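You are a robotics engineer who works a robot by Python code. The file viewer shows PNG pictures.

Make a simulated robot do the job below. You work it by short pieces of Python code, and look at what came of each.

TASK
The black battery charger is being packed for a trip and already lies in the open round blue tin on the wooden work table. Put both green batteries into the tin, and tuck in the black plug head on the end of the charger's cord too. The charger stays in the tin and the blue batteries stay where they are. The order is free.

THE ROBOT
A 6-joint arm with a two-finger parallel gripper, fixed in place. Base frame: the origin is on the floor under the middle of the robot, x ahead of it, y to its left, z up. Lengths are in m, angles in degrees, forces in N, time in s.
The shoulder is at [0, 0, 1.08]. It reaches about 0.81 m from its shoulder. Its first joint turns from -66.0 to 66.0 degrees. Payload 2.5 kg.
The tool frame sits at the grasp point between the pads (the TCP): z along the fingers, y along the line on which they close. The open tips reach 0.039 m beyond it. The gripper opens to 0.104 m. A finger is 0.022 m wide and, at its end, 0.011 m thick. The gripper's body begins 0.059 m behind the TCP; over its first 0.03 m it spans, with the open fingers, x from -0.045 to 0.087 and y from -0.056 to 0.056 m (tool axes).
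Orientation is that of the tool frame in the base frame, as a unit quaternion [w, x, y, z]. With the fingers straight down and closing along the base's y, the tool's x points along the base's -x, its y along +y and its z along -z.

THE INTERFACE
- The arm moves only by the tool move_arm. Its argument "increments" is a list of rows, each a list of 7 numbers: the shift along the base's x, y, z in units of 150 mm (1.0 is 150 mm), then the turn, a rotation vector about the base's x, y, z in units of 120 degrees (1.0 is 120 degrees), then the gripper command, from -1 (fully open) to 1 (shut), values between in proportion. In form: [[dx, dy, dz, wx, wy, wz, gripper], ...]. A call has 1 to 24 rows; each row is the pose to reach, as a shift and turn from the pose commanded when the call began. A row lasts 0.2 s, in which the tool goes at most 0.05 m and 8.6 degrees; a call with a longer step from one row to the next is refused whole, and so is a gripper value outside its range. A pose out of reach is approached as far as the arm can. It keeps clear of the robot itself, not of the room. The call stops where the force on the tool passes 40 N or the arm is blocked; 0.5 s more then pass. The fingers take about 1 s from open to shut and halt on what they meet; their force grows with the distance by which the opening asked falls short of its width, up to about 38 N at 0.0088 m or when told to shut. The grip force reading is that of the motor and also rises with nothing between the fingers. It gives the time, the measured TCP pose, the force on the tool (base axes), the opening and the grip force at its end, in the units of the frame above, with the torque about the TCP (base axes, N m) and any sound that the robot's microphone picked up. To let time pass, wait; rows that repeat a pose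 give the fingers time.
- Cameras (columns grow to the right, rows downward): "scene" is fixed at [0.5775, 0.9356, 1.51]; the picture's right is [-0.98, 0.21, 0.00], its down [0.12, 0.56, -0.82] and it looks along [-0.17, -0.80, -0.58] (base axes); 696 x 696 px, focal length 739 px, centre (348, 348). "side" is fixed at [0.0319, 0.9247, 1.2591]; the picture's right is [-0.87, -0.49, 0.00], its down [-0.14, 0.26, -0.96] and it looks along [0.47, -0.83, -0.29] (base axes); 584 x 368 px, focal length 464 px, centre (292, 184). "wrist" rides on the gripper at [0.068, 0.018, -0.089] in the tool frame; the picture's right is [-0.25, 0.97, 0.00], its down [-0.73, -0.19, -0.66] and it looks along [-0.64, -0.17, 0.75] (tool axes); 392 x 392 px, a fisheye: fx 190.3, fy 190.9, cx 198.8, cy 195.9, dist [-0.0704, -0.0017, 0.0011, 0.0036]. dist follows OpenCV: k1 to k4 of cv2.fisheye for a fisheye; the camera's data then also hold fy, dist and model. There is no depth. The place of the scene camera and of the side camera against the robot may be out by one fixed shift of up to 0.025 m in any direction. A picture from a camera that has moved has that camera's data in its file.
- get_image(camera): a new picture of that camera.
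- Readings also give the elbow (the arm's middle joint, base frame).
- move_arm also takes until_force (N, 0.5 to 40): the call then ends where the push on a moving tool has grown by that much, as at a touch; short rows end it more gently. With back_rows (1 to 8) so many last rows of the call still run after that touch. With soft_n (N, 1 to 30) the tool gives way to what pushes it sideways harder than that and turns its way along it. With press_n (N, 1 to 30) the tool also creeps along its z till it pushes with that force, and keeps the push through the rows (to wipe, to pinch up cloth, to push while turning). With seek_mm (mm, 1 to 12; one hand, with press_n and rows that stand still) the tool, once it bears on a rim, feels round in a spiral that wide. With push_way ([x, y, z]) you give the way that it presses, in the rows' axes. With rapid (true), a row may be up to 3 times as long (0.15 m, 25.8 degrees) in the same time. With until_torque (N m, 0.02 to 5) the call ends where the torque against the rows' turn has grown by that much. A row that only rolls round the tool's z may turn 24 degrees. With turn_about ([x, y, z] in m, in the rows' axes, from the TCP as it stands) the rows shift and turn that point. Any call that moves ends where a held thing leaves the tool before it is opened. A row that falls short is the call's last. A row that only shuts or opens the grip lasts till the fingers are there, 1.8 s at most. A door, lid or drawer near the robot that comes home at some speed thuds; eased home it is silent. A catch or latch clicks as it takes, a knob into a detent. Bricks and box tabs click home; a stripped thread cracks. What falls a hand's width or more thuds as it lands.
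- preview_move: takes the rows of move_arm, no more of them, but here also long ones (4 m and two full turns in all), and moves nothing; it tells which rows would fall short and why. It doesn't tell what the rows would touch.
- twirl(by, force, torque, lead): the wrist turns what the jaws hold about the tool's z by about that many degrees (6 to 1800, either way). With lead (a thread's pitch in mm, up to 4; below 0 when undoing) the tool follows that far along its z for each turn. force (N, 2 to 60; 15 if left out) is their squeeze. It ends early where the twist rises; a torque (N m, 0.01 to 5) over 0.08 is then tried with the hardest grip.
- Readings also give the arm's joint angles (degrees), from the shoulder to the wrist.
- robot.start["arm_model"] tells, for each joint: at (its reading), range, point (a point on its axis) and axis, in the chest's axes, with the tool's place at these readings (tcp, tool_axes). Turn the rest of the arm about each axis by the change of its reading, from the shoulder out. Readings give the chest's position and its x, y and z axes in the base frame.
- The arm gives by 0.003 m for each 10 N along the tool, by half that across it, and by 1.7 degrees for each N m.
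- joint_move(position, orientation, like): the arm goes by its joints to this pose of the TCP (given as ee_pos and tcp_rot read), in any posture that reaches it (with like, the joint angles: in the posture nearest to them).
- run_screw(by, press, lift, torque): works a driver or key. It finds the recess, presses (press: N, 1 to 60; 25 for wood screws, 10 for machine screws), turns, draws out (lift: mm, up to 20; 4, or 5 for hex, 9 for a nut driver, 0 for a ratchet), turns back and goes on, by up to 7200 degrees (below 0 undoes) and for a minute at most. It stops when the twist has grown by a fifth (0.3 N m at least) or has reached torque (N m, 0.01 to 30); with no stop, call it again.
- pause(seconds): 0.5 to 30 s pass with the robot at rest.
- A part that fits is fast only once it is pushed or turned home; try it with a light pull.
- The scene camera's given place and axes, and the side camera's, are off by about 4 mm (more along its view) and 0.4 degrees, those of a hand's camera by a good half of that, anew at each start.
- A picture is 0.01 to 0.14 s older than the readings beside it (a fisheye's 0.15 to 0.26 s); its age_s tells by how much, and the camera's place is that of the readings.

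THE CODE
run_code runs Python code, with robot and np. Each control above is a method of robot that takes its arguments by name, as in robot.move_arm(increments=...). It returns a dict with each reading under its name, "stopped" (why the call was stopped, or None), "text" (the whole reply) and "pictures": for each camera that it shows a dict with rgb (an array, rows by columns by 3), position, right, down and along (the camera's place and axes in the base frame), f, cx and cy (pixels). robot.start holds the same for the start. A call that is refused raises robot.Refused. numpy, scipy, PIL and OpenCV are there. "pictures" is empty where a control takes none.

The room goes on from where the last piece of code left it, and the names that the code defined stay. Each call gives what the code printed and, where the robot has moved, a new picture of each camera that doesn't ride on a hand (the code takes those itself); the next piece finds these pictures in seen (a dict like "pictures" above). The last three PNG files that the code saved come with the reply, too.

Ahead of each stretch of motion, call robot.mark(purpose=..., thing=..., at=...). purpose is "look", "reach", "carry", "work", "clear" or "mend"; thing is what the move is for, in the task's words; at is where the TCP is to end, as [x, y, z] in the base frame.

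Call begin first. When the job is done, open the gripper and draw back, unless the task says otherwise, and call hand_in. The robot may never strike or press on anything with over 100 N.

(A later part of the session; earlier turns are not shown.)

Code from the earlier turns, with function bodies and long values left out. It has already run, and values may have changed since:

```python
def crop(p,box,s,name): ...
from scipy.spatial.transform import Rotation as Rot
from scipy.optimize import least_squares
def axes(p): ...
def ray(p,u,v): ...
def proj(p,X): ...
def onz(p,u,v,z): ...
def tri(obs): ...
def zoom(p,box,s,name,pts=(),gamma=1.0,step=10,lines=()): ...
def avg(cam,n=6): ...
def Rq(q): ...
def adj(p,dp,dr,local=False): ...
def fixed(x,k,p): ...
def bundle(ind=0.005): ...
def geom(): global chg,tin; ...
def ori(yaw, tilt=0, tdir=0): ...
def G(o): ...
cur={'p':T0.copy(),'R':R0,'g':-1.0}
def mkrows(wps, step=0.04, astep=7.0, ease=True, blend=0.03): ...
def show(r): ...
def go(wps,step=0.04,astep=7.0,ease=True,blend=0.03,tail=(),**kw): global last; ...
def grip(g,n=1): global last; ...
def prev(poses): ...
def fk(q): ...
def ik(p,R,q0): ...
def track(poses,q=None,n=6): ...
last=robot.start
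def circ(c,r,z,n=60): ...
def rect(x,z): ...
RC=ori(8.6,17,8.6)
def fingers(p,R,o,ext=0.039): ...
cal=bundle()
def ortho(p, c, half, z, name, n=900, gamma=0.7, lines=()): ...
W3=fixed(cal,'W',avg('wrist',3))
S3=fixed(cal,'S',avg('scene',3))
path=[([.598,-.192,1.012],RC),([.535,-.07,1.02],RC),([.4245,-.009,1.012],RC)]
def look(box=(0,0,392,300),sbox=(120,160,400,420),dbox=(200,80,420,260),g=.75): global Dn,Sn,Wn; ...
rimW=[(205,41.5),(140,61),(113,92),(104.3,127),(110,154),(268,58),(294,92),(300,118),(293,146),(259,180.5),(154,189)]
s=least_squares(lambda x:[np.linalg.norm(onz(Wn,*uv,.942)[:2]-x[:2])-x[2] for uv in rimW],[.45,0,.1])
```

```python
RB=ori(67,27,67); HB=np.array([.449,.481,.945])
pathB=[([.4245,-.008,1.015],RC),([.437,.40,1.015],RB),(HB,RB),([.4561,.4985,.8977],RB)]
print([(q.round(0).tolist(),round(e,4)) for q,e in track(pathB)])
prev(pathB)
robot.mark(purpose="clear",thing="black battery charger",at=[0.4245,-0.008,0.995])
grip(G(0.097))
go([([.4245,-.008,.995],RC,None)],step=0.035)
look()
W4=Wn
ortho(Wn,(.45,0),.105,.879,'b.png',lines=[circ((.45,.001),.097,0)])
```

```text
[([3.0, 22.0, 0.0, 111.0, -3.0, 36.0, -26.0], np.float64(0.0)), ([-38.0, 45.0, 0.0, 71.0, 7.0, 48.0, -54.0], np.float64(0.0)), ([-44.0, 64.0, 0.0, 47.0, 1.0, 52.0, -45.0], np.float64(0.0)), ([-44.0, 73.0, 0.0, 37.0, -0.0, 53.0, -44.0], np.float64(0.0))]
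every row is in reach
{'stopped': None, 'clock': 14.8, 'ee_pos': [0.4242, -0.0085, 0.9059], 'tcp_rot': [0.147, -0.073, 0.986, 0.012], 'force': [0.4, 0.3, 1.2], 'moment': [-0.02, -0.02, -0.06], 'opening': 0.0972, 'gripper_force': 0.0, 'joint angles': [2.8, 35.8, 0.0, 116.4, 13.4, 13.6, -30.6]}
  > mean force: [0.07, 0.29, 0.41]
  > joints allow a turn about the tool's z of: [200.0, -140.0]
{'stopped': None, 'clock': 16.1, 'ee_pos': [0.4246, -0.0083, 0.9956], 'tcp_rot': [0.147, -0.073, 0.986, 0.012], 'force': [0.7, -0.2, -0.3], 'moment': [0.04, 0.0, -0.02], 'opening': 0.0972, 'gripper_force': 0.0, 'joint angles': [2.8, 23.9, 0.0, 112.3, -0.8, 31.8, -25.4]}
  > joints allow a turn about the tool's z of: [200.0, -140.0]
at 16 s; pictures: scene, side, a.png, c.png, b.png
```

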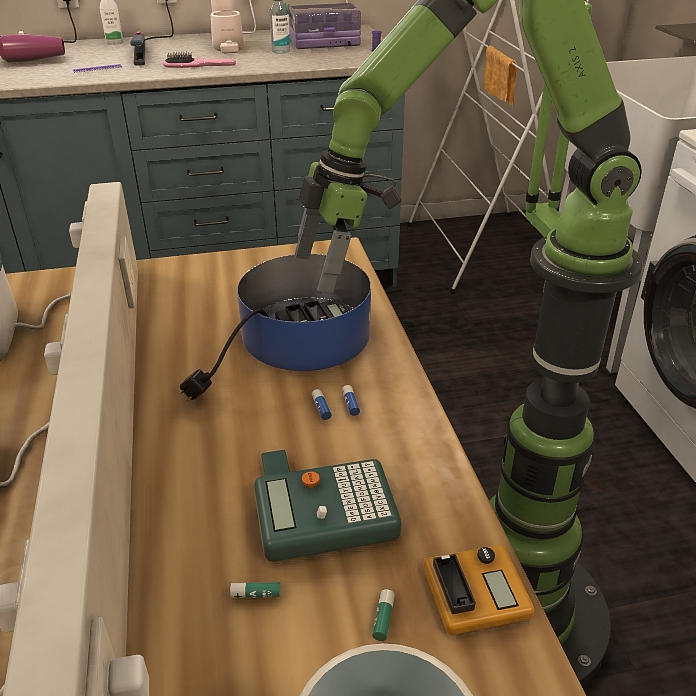

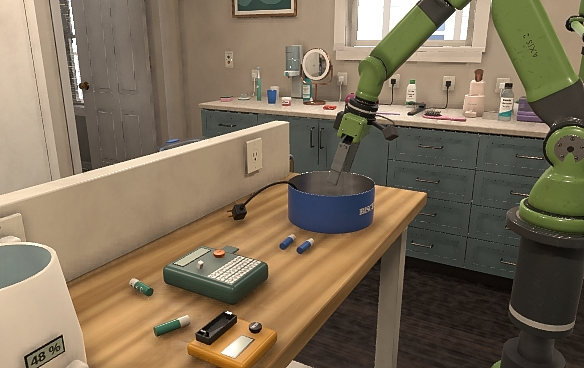

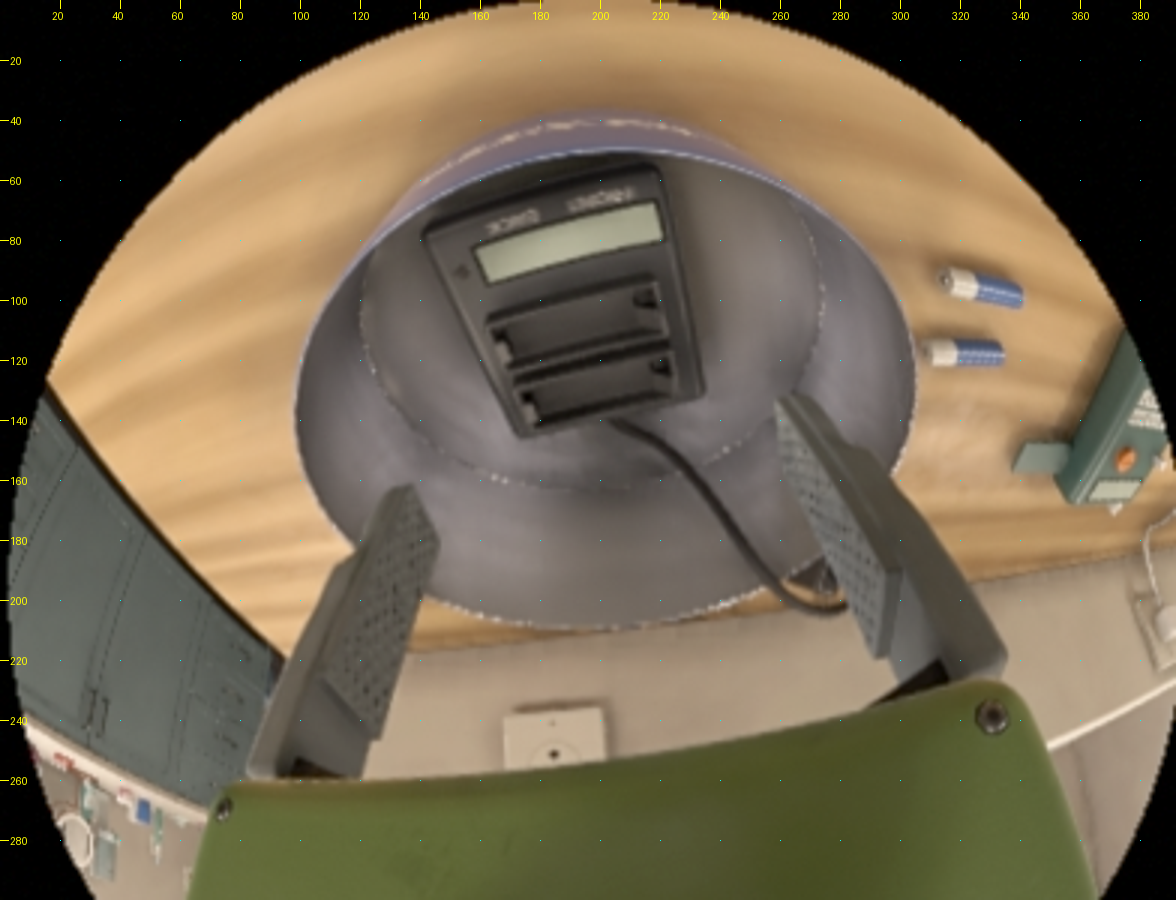

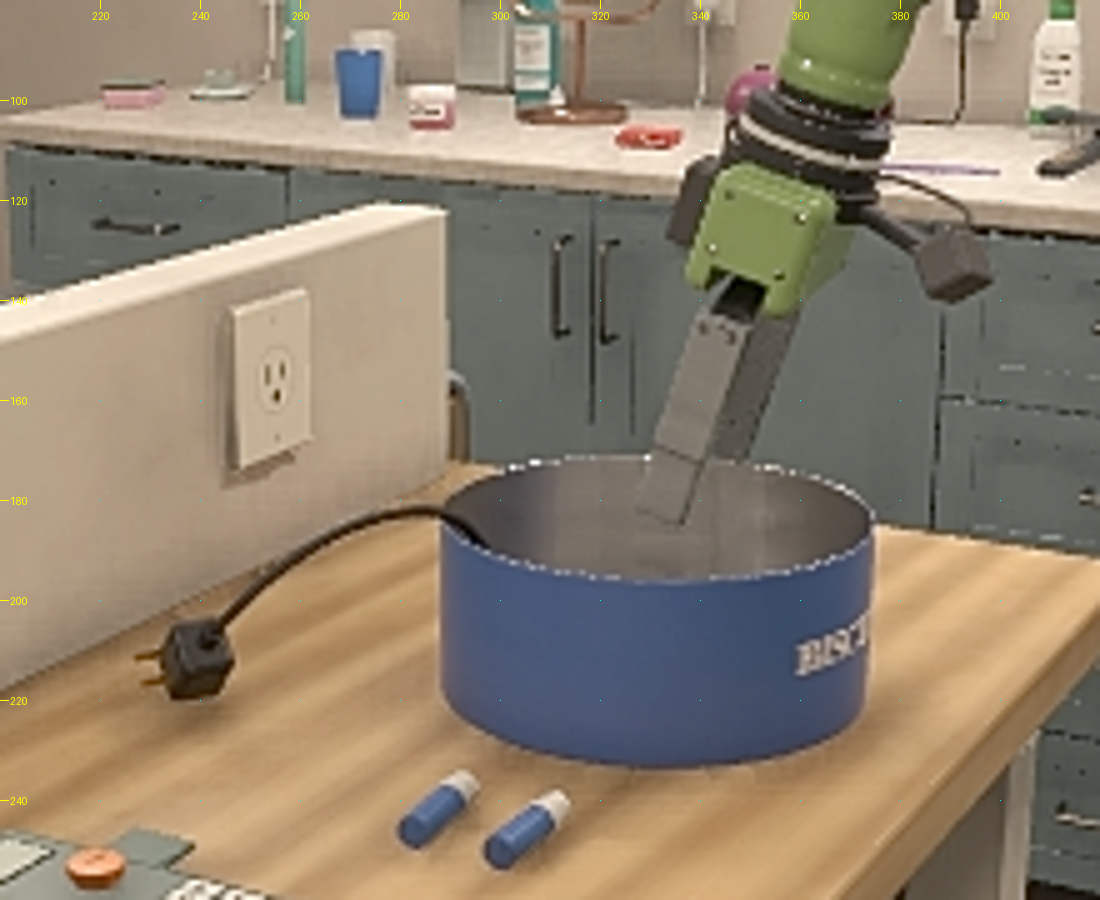

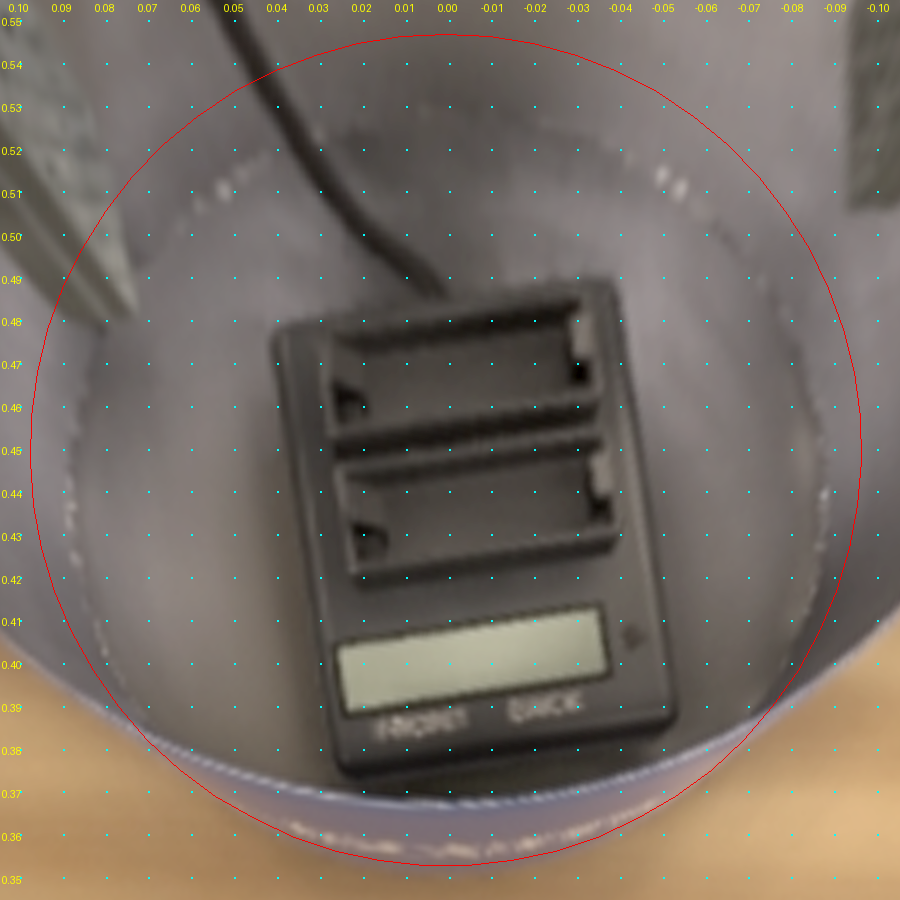

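```python
robot.mark(purpose="reach",thing="first green battery",at=[0.456,0.4985,0.898])
go([([.425,.05,1.012],ori(16,18,16),G(.088)),([.437,.39,1.005],RB,G(.036)),(HB,RB,G(.036))],step=0.045,blend=0.04)
look(sbox=(300,400,520,660),dbox=(100,180,300,368))
W5raw=avg('wrist');W5=fixed(cal,'W',W5raw);r5=last
F=fingers(last['ee_pos'],Rq(last['tcp_rot']),last['opening'])
zoom(W5,(0,0,392,300),4,'a.png',step=20,lines=F)
zoom(Sn,(300,440,500,660),5,'c.png',step=20,lines=F)
ortho(W5,(.52,.48),.105,.864,'b.png',lines=[[[.4511,.4880],[.4706,.5320]],[[.606,.449],[.5565,.459]]])
```

```text
{'stopped': None, 'clock': 19.3, 'ee_pos': [0.4492, 0.4821, 0.9449], 'tcp_rot': [0.196, -0.538, 0.81, 0.128], 'force': [-0.8, 0.8, -0.2], 'moment': [0.01, -0.05, 0.0], 'opening': 0.0352, 'gripper_force': 0.2, 'joint angles': [-43.7, 63.9, 0.0, 46.9, 0.9, 52.5, -45.5]}
  > joints allow a turn about the tool's z of: [210.0, -120.0]
at 19 s; pictures: scene, side, a.png, c.png, b.png
```

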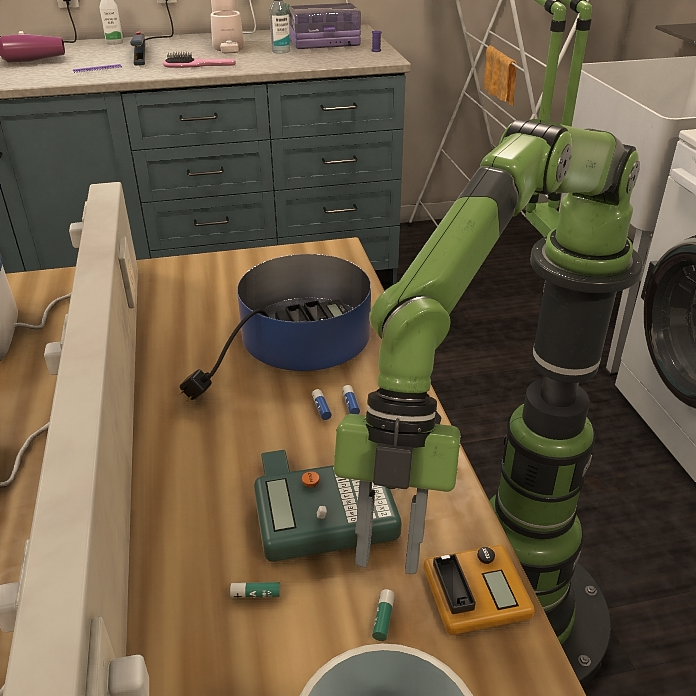

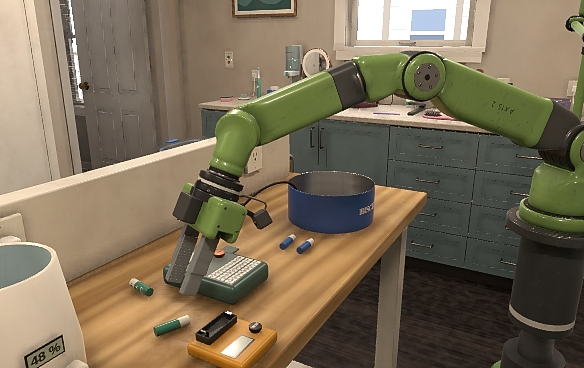

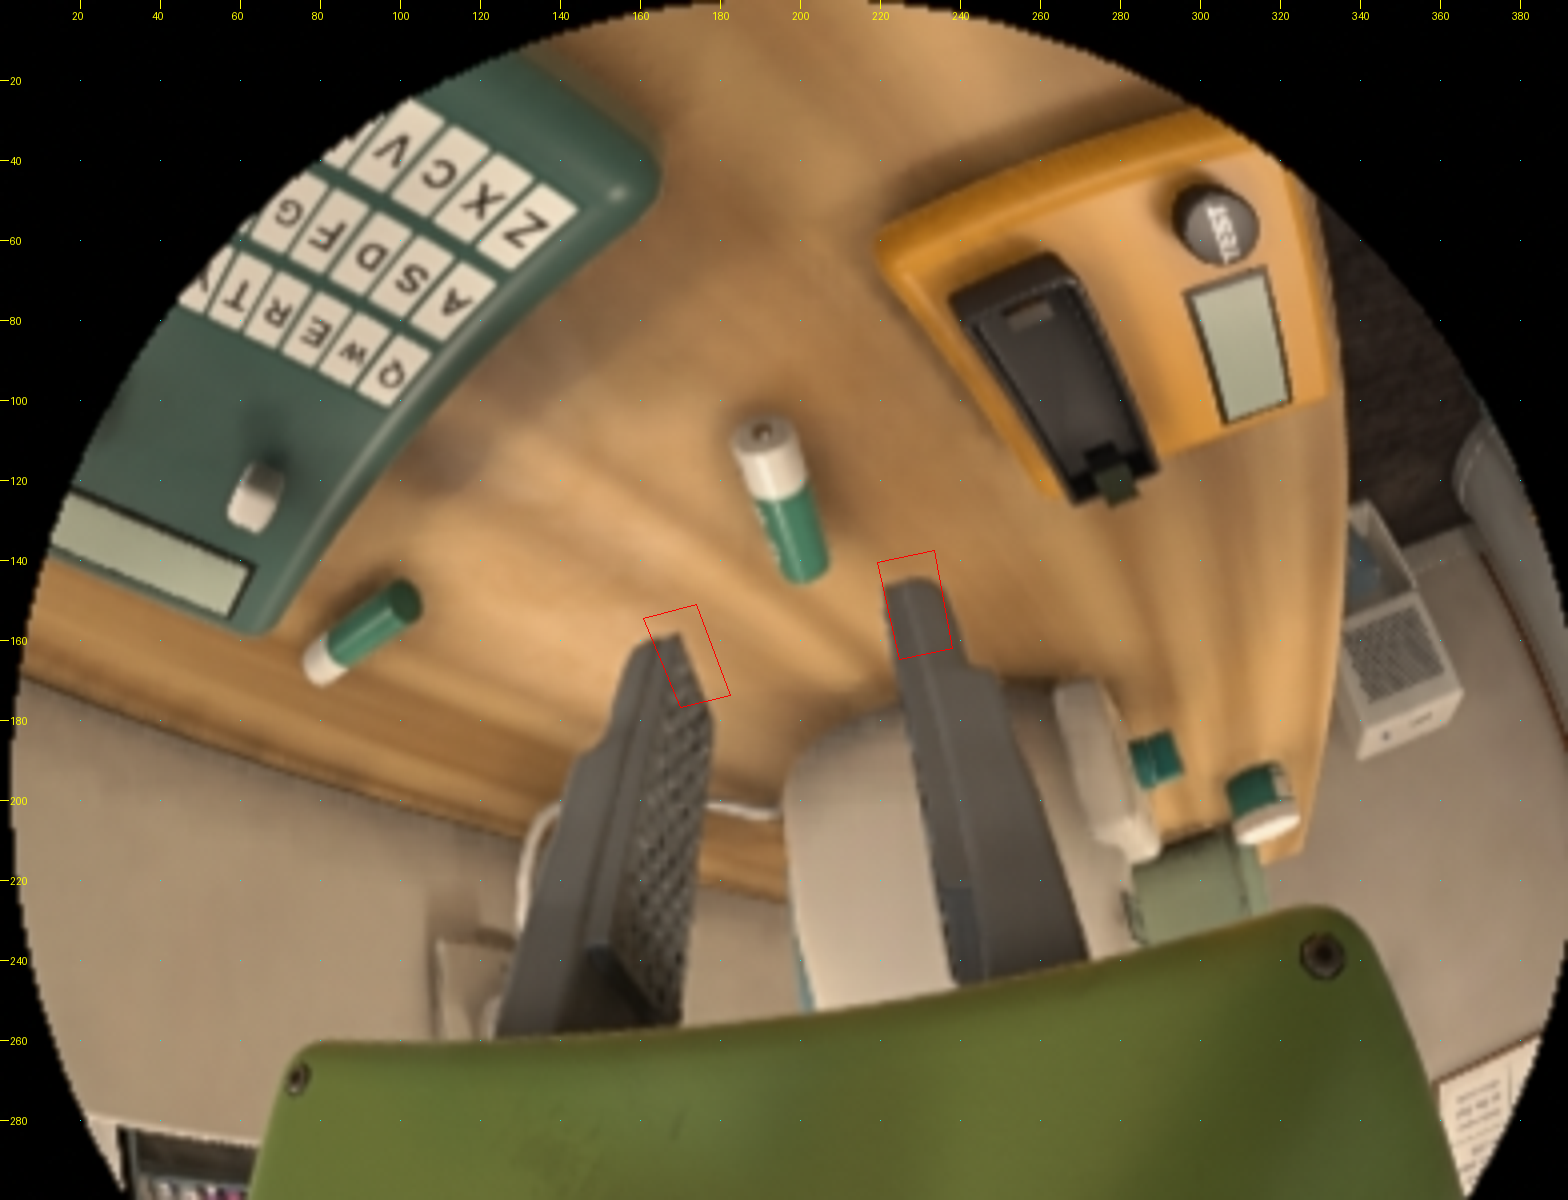

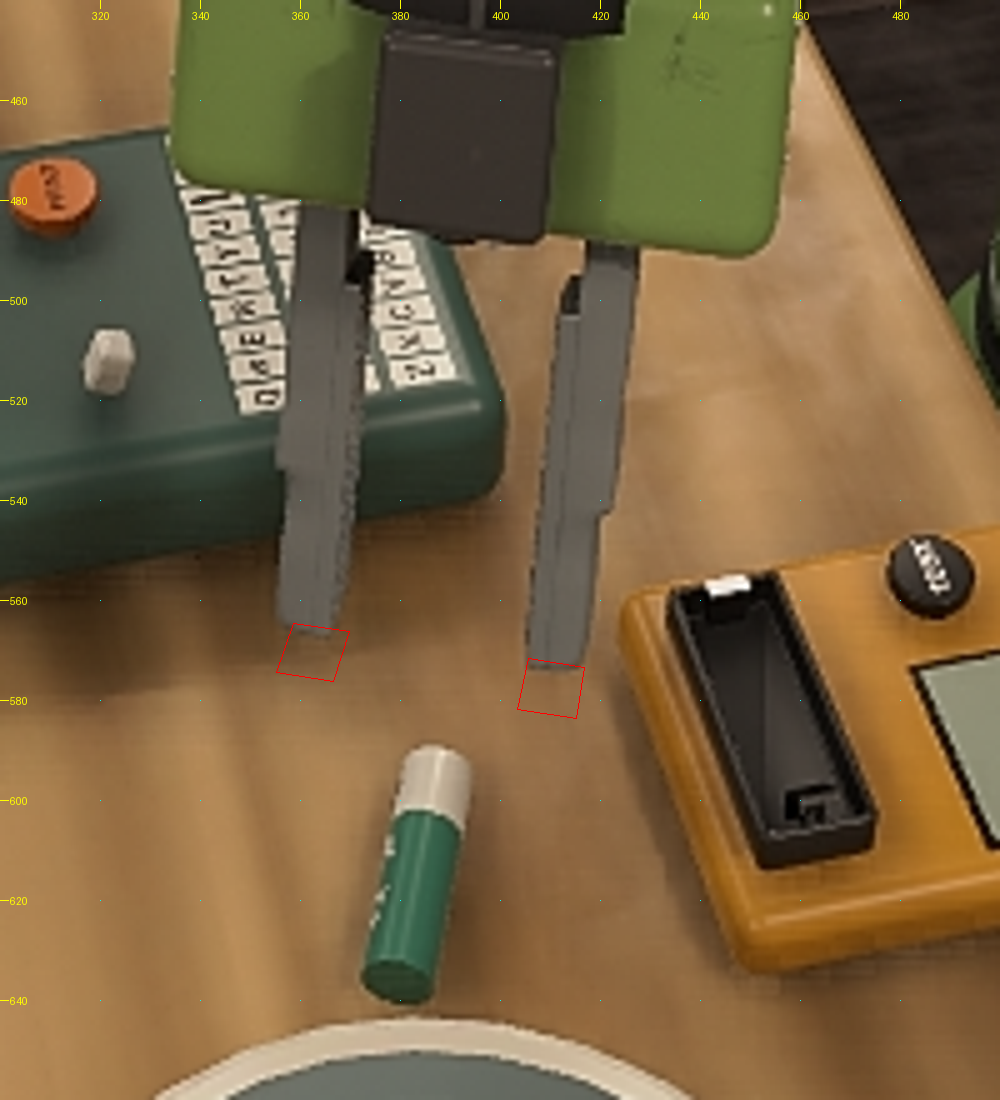

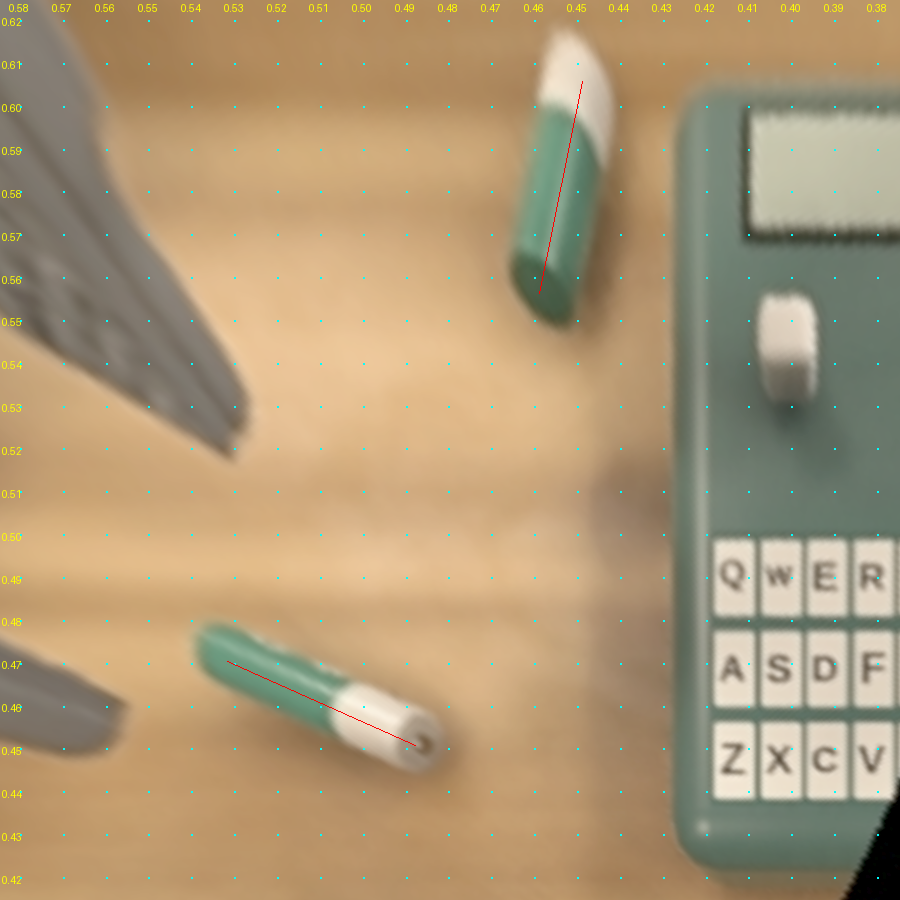

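```python
T5=np.array(r5['ee_pos']);R5=Rq(r5['tcp_rot'])
def intool(p,uv,T,R,ax,val):
    o,d=ray(p,*uv);o=R.inv().apply(o-T);d=R.inv().apply(d);return o+d*(val-o[ax])/d[ax]
print('wrist now',[intool(W5,uv,T5,R5,0,x) for uv,x in(((169.7,158.3),.011),((221.3,146),.011),((178.5,181),-.011))])
print('wrist open',[intool(W5,uv,T5,R5,0,x) for uv,x in(((134.5,162),.011),((261.7,131.7),.011),((143.7,180.5),-.011))])
print('wrist .085',intool(W5,(251.5,134.7),T5,R5,0,.011),'.097',intool(W5,(258.3,132.3),T5,R5,0,.011),intool(W5,(138,161.3),T5,R5,0,.011))
print('scene',[intool(Sn,uv,T5,R5,0,-.011) for uv in((367,567),(405.5,573))])
S5,D5=Sn,Dn
zoom(Dn,(150,200,250,345),8,'a.png',lines=fingers(T5,R5,.0352)+fingers(T5,R5,.0352,.031))
zoom(W5,(130,90,270,220),8,'b.png',lines=fingers(T5,R5,.0352,.031))
```

```text
wrist now [array([ 0.011 , -0.0199,  0.0289]), array([0.011 , 0.0181, 0.0294]), array([-0.011 , -0.0204,  0.0302])]
wrist open [array([ 0.011 , -0.0531,  0.04  ]), array([0.011 , 0.0514, 0.0411]), array([-0.011 , -0.0551,  0.0435])]
wrist .085 [0.011  0.0424 0.0387] .097 [0.011  0.0486 0.041 ] [ 0.011  -0.0495  0.0392]
scene [array([-0.011 , -0.0182,  0.0298]), array([-0.011 ,  0.0185,  0.0299])]
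at 19 s; pictures: a.png, b.png
```

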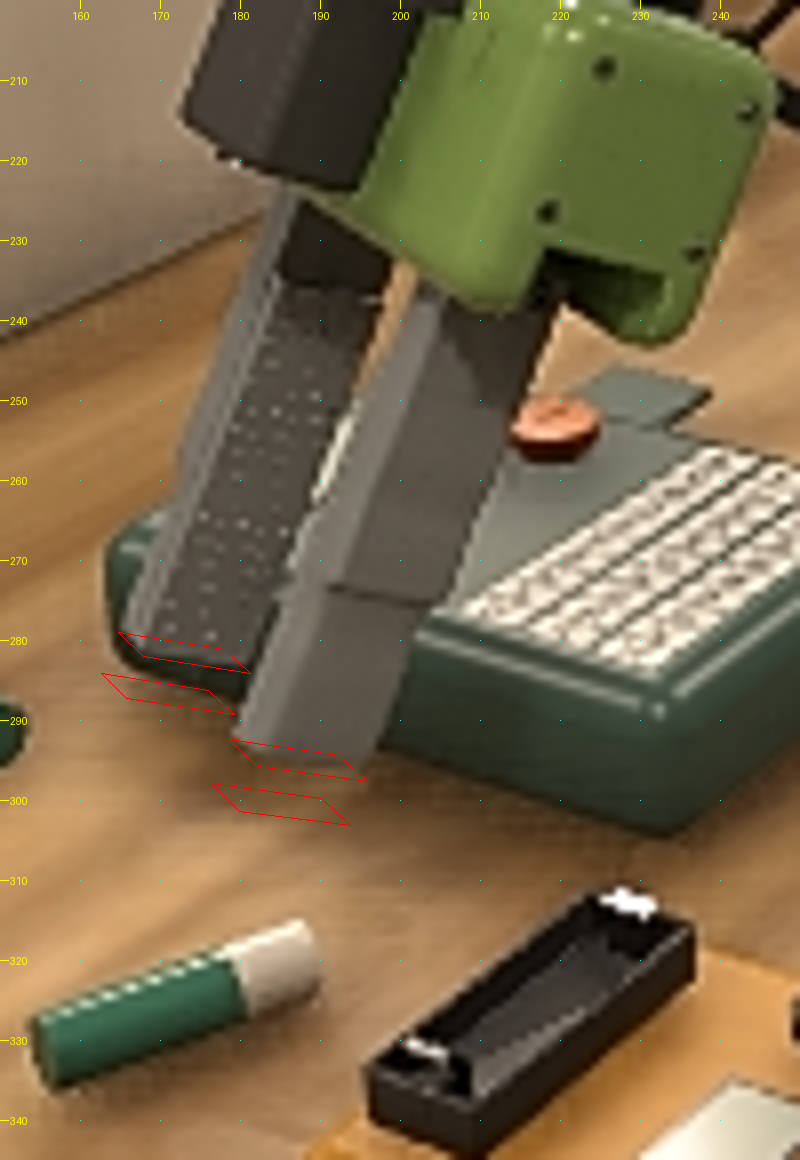

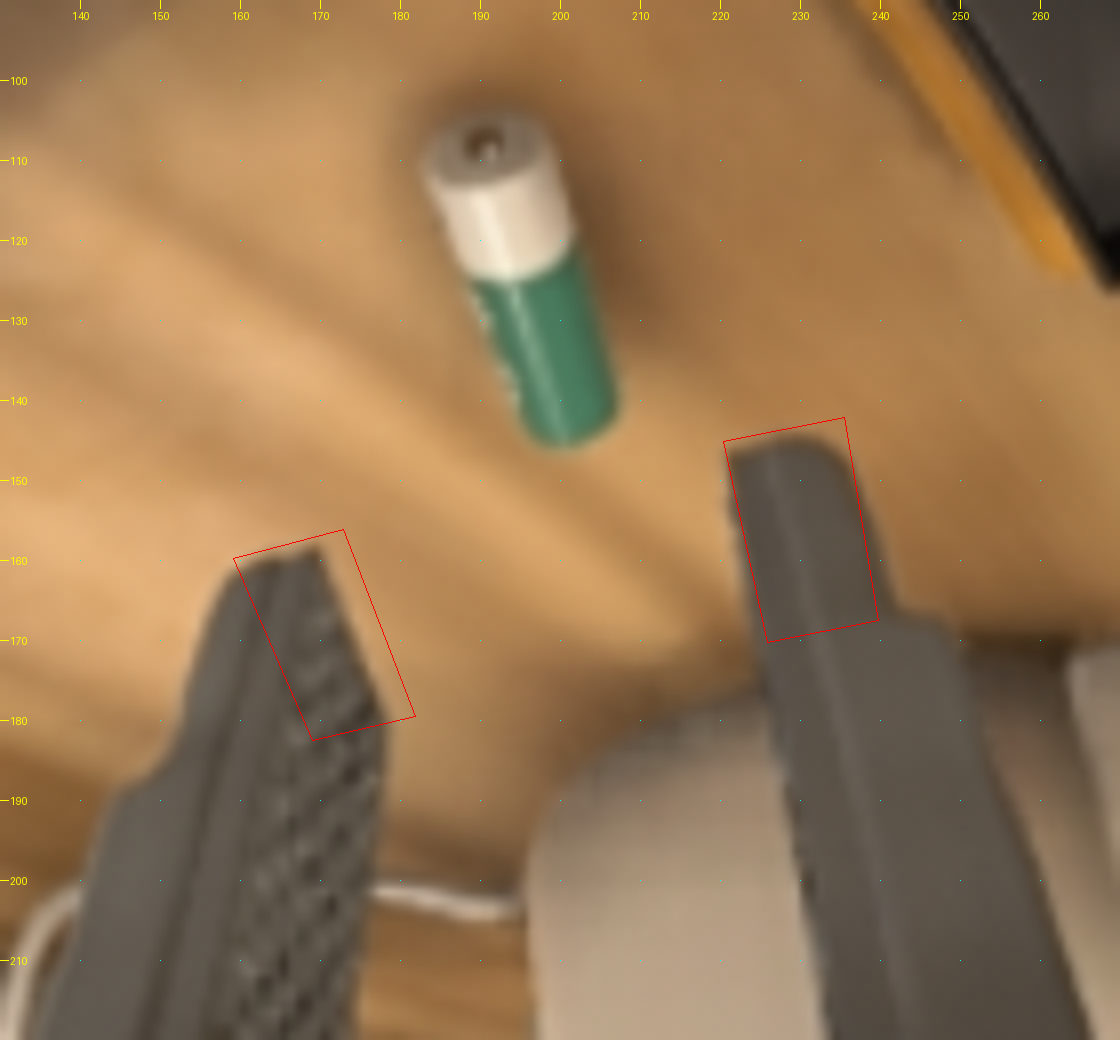

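```python
def reach(o): return float(np.interp(o,[0,.0145,.035,.085,.104],[.023,.0255,.029,.037,.039]))
PB=np.array([.4586,.5038,.8866])
t=robot.preview_move(increments=[[*map(float,(PB-cur['p'])/.15),0,0,0,cur['g']]])['text'];print(t)
assert 'every row' in t
robot.mark(purpose="reach",thing="first green battery",at=[0.4586,0.5038,0.886])
go([(PB+[-.002,-.0047,.016],RB,G(.027)),(PB,RB,G(.024))],step=0.015,blend=0.008)
W6=fixed(cal,'W',avg('wrist',3));S6=fixed(cal,'S',avg('scene',3));D6=fixed(cal,'D',avg('side',3))
F=fingers(last['ee_pos'],Rq(last['tcp_rot']),last['opening'],reach(last['opening']))
zoom(W6,(130,90,270,220),7,'a.png',lines=F);zoom(S6,(340,560,430,650),9,'b.png',lines=F);zoom(D6,(135,280,215,350),10,'c.png',lines=F)
```

```text
every row is in reach
{'stopped': None, 'clock': 20.8, 'ee_pos': [0.4582, 0.503, 0.8877], 'tcp_rot': [0.195, -0.538, 0.81, 0.129], 'force': [-0.9, -1.0, 1.5], 'moment': [0.02, 0.03, -0.03], 'opening': 0.0244, 'gripper_force': 0.1, 'joint angles': [-44.7, 76.8, 0.0, 30.7, -1.4, 56.0, -44.3]}
  > joints allow a turn about the tool's z of: [210.0, -120.0]
at 21 s; pictures: scene, side, a.png, b.png, c.png
```

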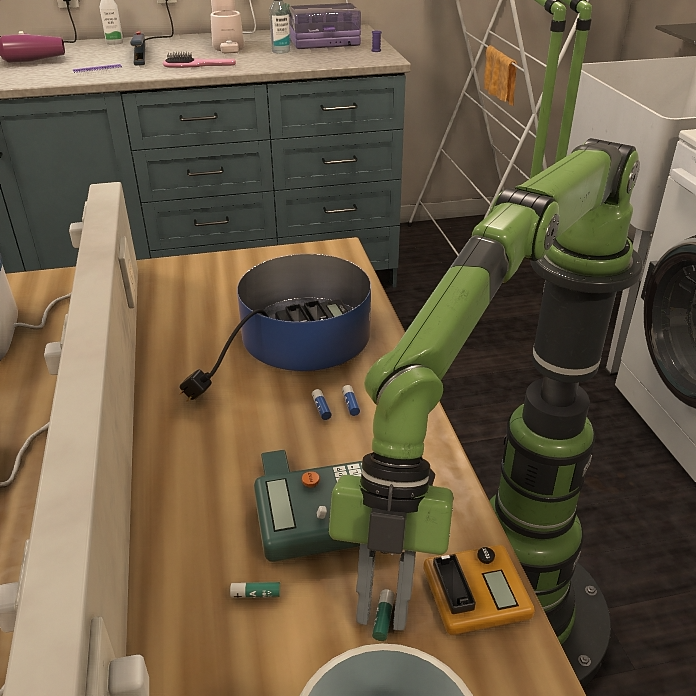

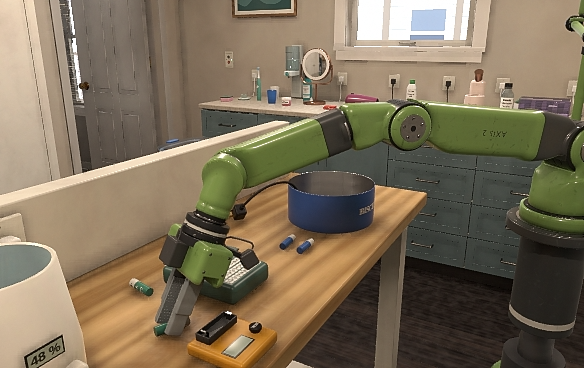

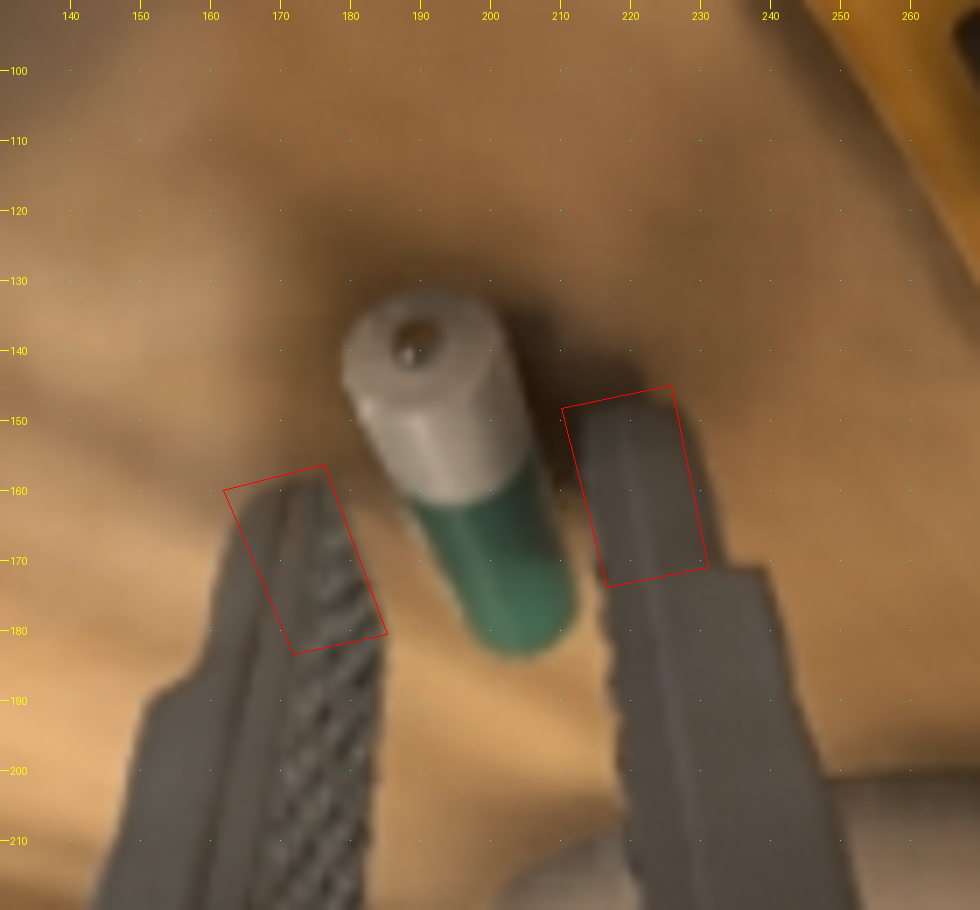

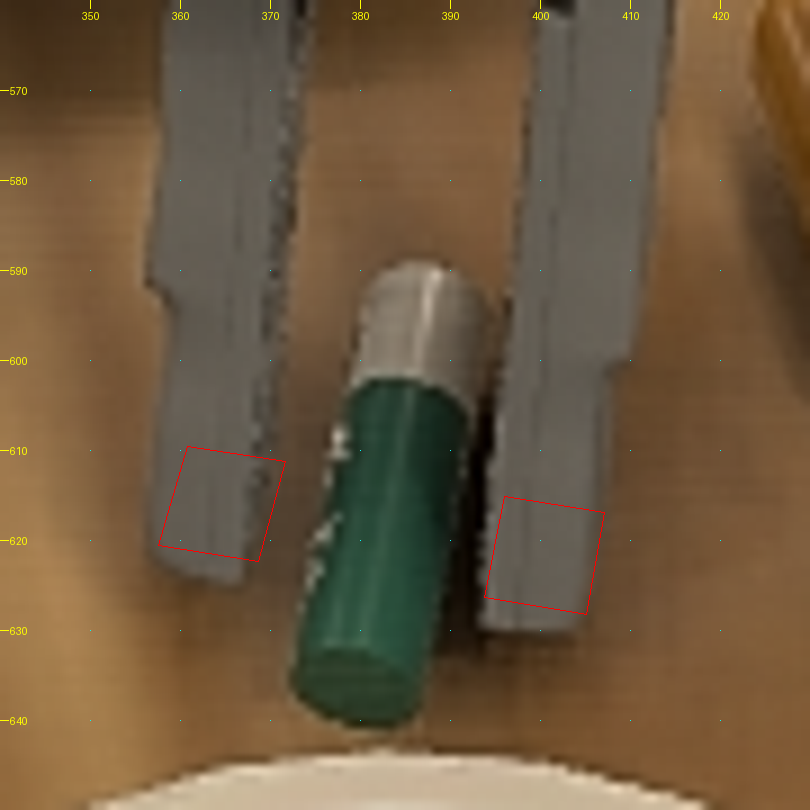

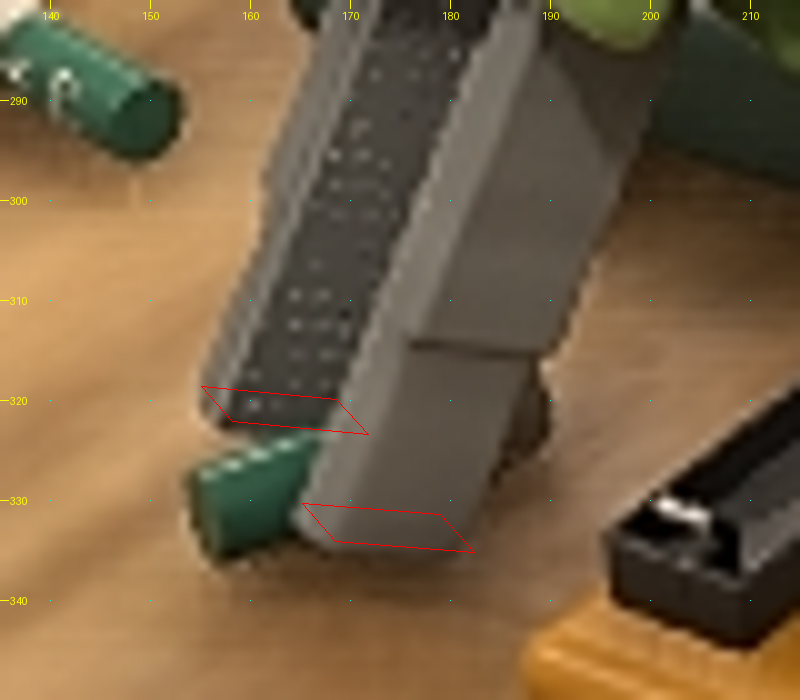

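```python
grip(G(0.005))
W7=fixed(cal,'W',avg('wrist',3));S7=fixed(cal,'S',avg('scene',3));D7=fixed(cal,'D',avg('side',3));r7=last
T7=np.array(last['ee_pos']);R7=Rq(last['tcp_rot'])
F=fingers(T7,R7,last['opening'],.027)
zoom(W7,(130,90,270,220),6,'a.png',lines=F);zoom(S7,(340,560,430,650),8,'b.png',lines=F);zoom(D7,(135,280,215,350),9,'c.png',lines=F)
TC=np.array([.450,.001]);TR=.0965;ZR=.943;ZF=.861
CC=np.array([.4325,-.0065]);CY=np.radians(8.3)
def boxpts(x0,x1,y0,y1,z0,z1,d=.008):
    g=[np.linspace(a,b,max(2,int(abs(b-a)/d)+2)) for a,b in((x0,x1),(y0,y1),(z0,z1))]
    I=np.stack(np.meshgrid(*[np.arange(len(a)) for a in g],indexing='ij'),-1).reshape(-1,3)
    m=np.any((I==0)|(I==[len(a)-1 for a in g]),1)
    return np.stack([g[k][I[m,k]] for k in range(3)],1)
def handpts(o,ext):
    L=[]
    for s in(-1,1):
        L+=[boxpts(-.011,.011,s*o/2,s*(o/2+.012),ext-.03,ext,.005),boxpts(-.012,.012,s*o/2,s*(o/2+.015),-.059,ext-.03)]
    L+=[boxpts(-.024,.024,-.054,.054,-.11,-.059),boxpts(-.045,-.024,-.017,.017,-.11,-.065),boxpts(.058,.092,.003,.037,-.113,-.081),boxpts(.024,.06,0,.025,-.113,-.095)]
    return np.vstack(L)
def sd_tin(X):
    r=np.linalg.norm(X[:,:2]-TC,axis=1); return np.hypot(np.maximum(abs(r-TR-.0008)-.0008,0),np.maximum(X[:,2]-ZR,0))
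def sd_box(X,c,yaw,h):
    Y=np.abs(Rot.from_euler('z',-yaw).apply(X-c))-h
    return np.linalg.norm(np.maximum(Y,0),axis=1)+np.minimum(Y.max(1),0)
def sd_chg(X):
    return np.minimum(sd_box(X,np.r_[CC,ZF+.009],CY,[.053,.041,.009]),sd_box(X,np.r_[CC+.017*np.array([np.cos(CY),np.sin(CY)]),ZF+.015],CY,[.026,.031,.015]))
def sd_line(X,L,r):
    d=np.full(len(X),9.)
    for a,b in zip(L[:-1],L[1:]):
        a=np.array(a);b=np.array(b);u=np.clip((X-a)@(b-a)/((b-a)@(b-a)),0,1);d=np.minimum(d,np.linalg.norm(X-a-u[:,None]*(b-a),axis=1))
    return d-r
cordL=[[.485,.001,.869],[.5,.02,.885],[.515,.045,.925],[.528,.06,.947],[.55,.078,.95]]
def place_eval(xy,yaw,tilt,roll,bt,ba,others=(),o=.023,gap=.002):
    R=ori(yaw,tilt,yaw);R=Rot.from_rotvec(np.radians(roll)*np.array([np.cos(np.radians(yaw)),np.sin(np.radians(yaw)),0]))*R
    a=R.apply(ba);c=np.r_[xy,ZF+gap+.0072*np.sqrt(1-a[2]**2)+.025*abs(a[2])];p=c-R.apply(bt)
    H=p+R.apply(HP);B=c+np.linspace(-.023,.023,9)[:,None]*a
    rr=np.linalg.norm(H[:,:2]-TC,axis=1);fin=(HP[:,2]>-.059)&(H[:,2]<ZR)
    d=[min(sd_tin(H).min(),(TR-rr[fin]).min()),sd_chg(H).min(),(TR-np.linalg.norm(B[:,:2]-TC,axis=1)).min()-.0072,sd_chg(B).min()-.0072,sd_line(np.vstack([H,B]),cordL,.006).min()]
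    for L in others: d+=[sd_line(H,L,.0072).min(),sd_line(B,L,.0144).min()]
    return np.array(d),p,R,c,a,H[:,2].min()-ZF
HP=handpts(.023,.028)
btB=R7.inv().apply(np.array([.461,.5095,.8635])-T7);btB[1]=0;baB=R7.inv().apply([np.cos(np.radians(67)),np.sin(np.radians(67)),0]);print(btB,baB)
from scipy.optimize import minimize
for tilt in(10,18,27):
  for roll in (0,-12):
    f=lambda x:-place_eval(x[:2]/100,x[2]*10,tilt,roll,btB,baB)[0].min()
    s=minimize(f,[51.5,-2.5,7.5],method='Nelder-Mead',options=dict(maxfev=200,initial_simplex=[[51.5,-2.5,7.5],[52,-2.5,7.5],[51.5,-1.5,7.5],[51.5,-2.5,9]]))
    e=place_eval(s.x[:2]/100,s.x[2]*10,tilt,roll,btB,baB);print(tilt,roll,s.x,e[0],e[1],e[2].apply([0,0,1]),e[5])
```

```text
{'stopped': None, 'clock': 21.6, 'ee_pos': [0.4582, 0.503, 0.8875], 'tcp_rot': [0.195, -0.538, 0.81, 0.129], 'force': [-0.1, 0.5, 0.7], 'moment': [0.01, 0.01, -0.02], 'opening': 0.0152, 'gripper_force': 31.4, 'joint angles': [-44.7, 76.8, 0.0, 30.8, -1.4, 56.0, -44.3]}
  > mean force: [-0.43, -0.34, -0.12]
  > joints allow a turn about the tool's z of: [210.0, -120.0]
[0.0046 0.     0.0246] [-0.8907 -0.003   0.4546]
10 0 [51.2024 -1.8126  5.3824] [0.0027 0.0027 0.0142 0.0027 0.0031] [ 0.5122 -0.0179  0.9022] [ 0.1025  0.1402 -0.9848] 0.011745433560410246
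10 -12 [51.7114 -1.5484 10.4778] [0.0034 0.0034 0.0084 0.0212 0.0034] [ 0.512  -0.0166  0.9015] [ 0.1537  0.2201 -0.9633] 0.006796641743109899
18 0 [51.3411 -1.6993  5.5834] [0.003  0.003  0.0131 0.003  0.003 ] [ 0.5116 -0.0197  0.8989] [ 0.1735  0.2557 -0.9511] 0.007823756877295085
18 -12 [51.7096 -1.7118  8.5651] [0.0024 0.0024 0.013  0.0165 0.0024] [ 0.5117 -0.0199  0.8982] [ 0.2206  0.2931 -0.9303] 0.0029548953003114553
27 0 [51.5617 -1.0802  4.7222] [0.     0.0046 0.0079 0.0035 0.0013] [ 0.5108 -0.016   0.8942] [ 0.3083  0.3332 -0.891 ] 0.0032802780073353244
27 -12 [51.8333 -1.9444  7.    ] [0.     0.0008 0.013  0.0124 0.0053] [ 0.5112 -0.0244  0.8937] [ 0.3294  0.3633 -0.8715] -0.0014919301001284913
at 22 s; pictures: scene, side, a.png, b.png, c.png
```

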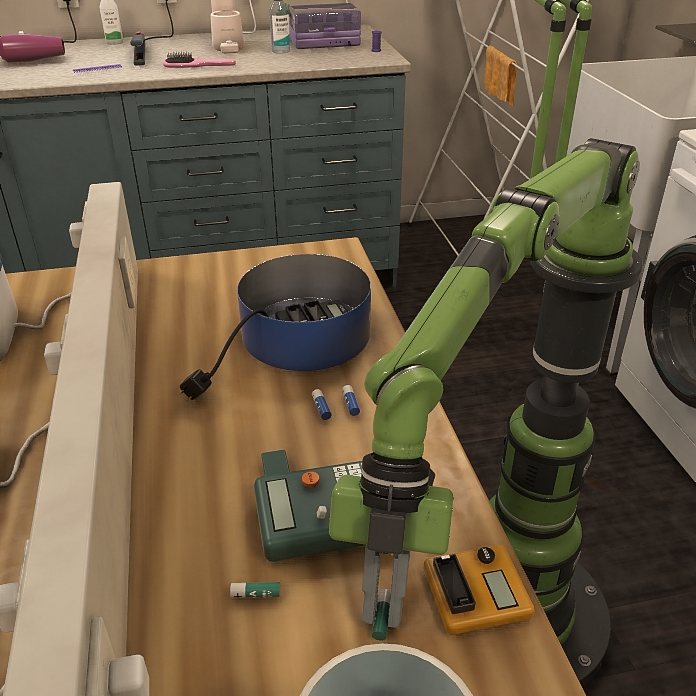

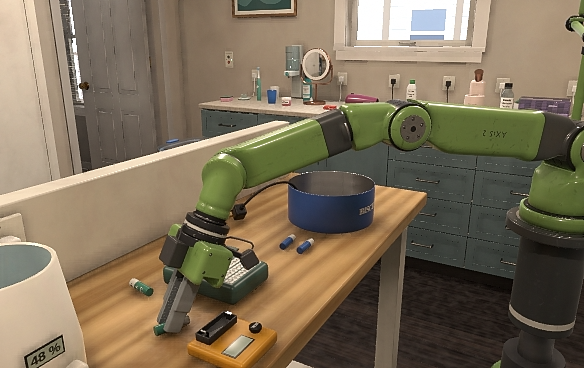

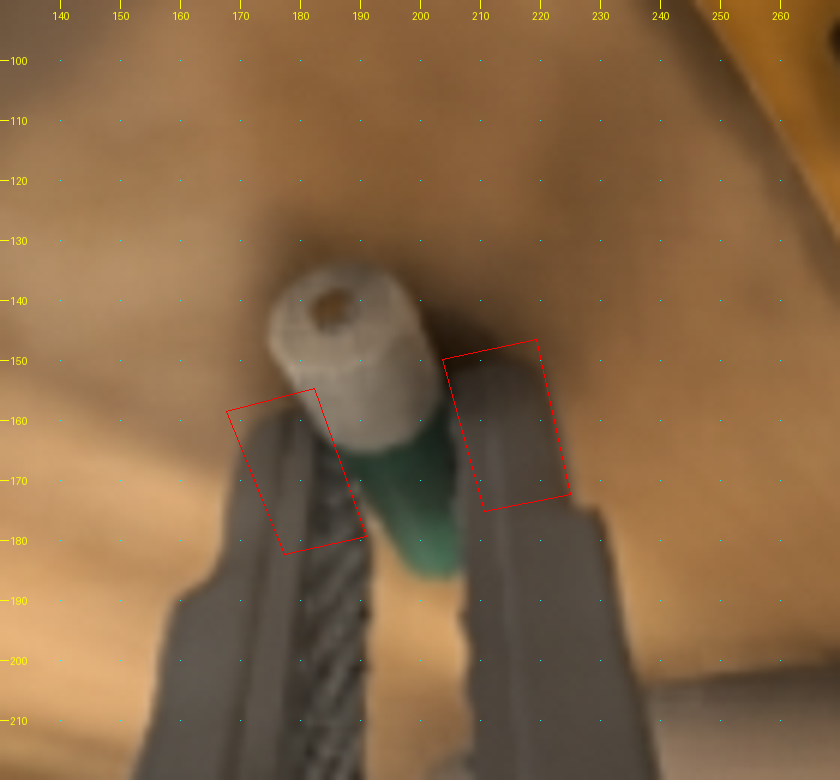

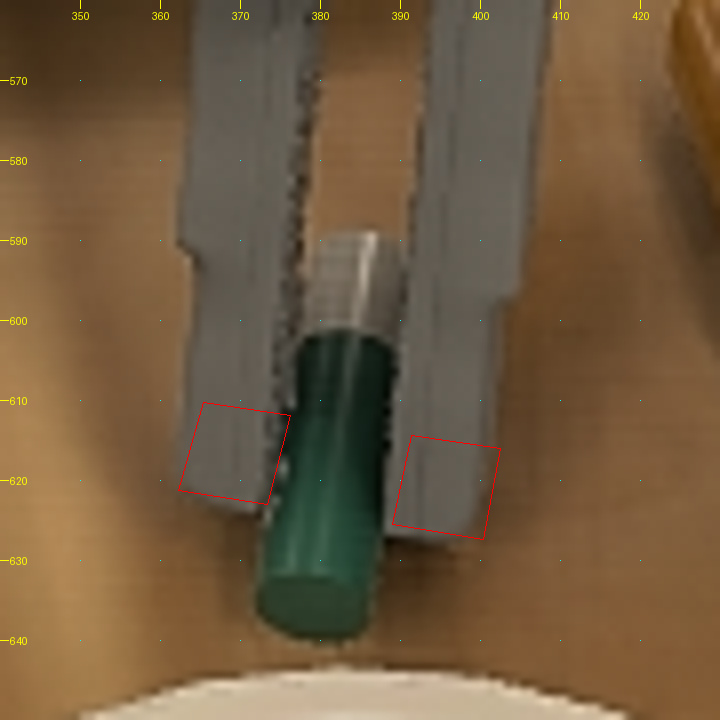

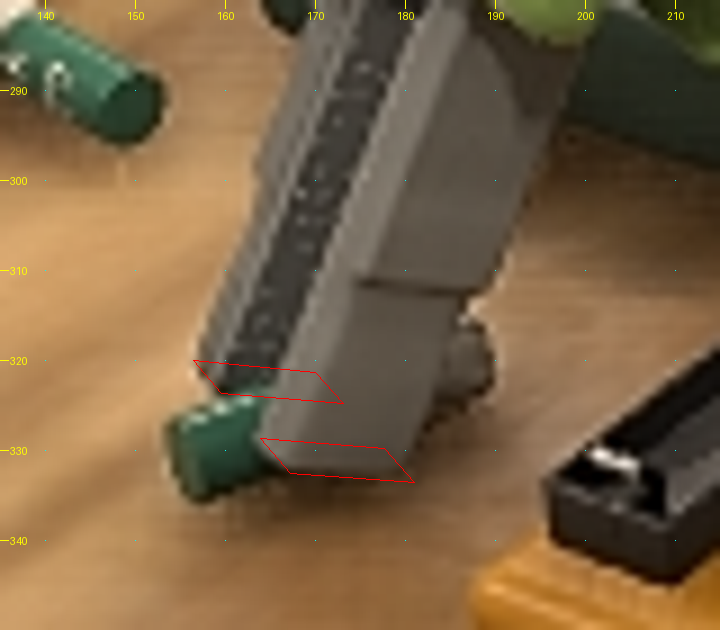

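```python
from scipy.optimize import differential_evolution
def search(bt,ba,bx,by,byaw,btilt,others=(),gap=.003,seed=0,it=25):
    def f(x):
        e=place_eval(x[:2],x[2],x[3],x[4],bt,ba,others,gap=gap)
        return -min(e[0].min(),e[5]+.003)+0.12*(e[3][2]-ZF)
    s=differential_evolution(f,[bx,by,byaw,btilt,(-20,20)],popsize=10,maxiter=it,seed=seed,polish=False,tol=1e-4)
    e=place_eval(s.x[:2],*s.x[2:],bt,ba,others,gap=gap)
    print(s.x,'clear',e[0],'tcp',e[1],'drop',round(e[3][2]-ZF-.0072,4));return s.x,e
o1=search(btB,baB,(.49,.53),(-.06,0),(20,120),(3,27))
o2=search(btB,baB,(.42,.49),(.045,.08),(-40,50),(3,27))
o3=search(btB,baB,(.42,.50),(-.08,-.05),(-20,70),(3,27))
```

```text
[ 0.5106 -0.0192 41.5468  4.0187 -3.7198] clear [0.0039 0.0042 0.0121 0.004  0.0042] tcp [ 0.5117 -0.0161  0.9052] drop 0.0122
[ 0.4395  0.0667  8.8255 19.0968  8.8081] clear [0.0057 0.0058 0.0187 0.0225 0.0429] tcp [0.4364 0.0623 0.899 ] drop 0.0064
[ 0.459  -0.0698  7.6713 20.6667 -9.2437] clear [0.0009 0.0009 0.0141 0.0175 0.0414] tcp [ 0.4541 -0.0665  0.8982] drop 0.0057
at 22 s; pictures: none, as the robot has not moved
```

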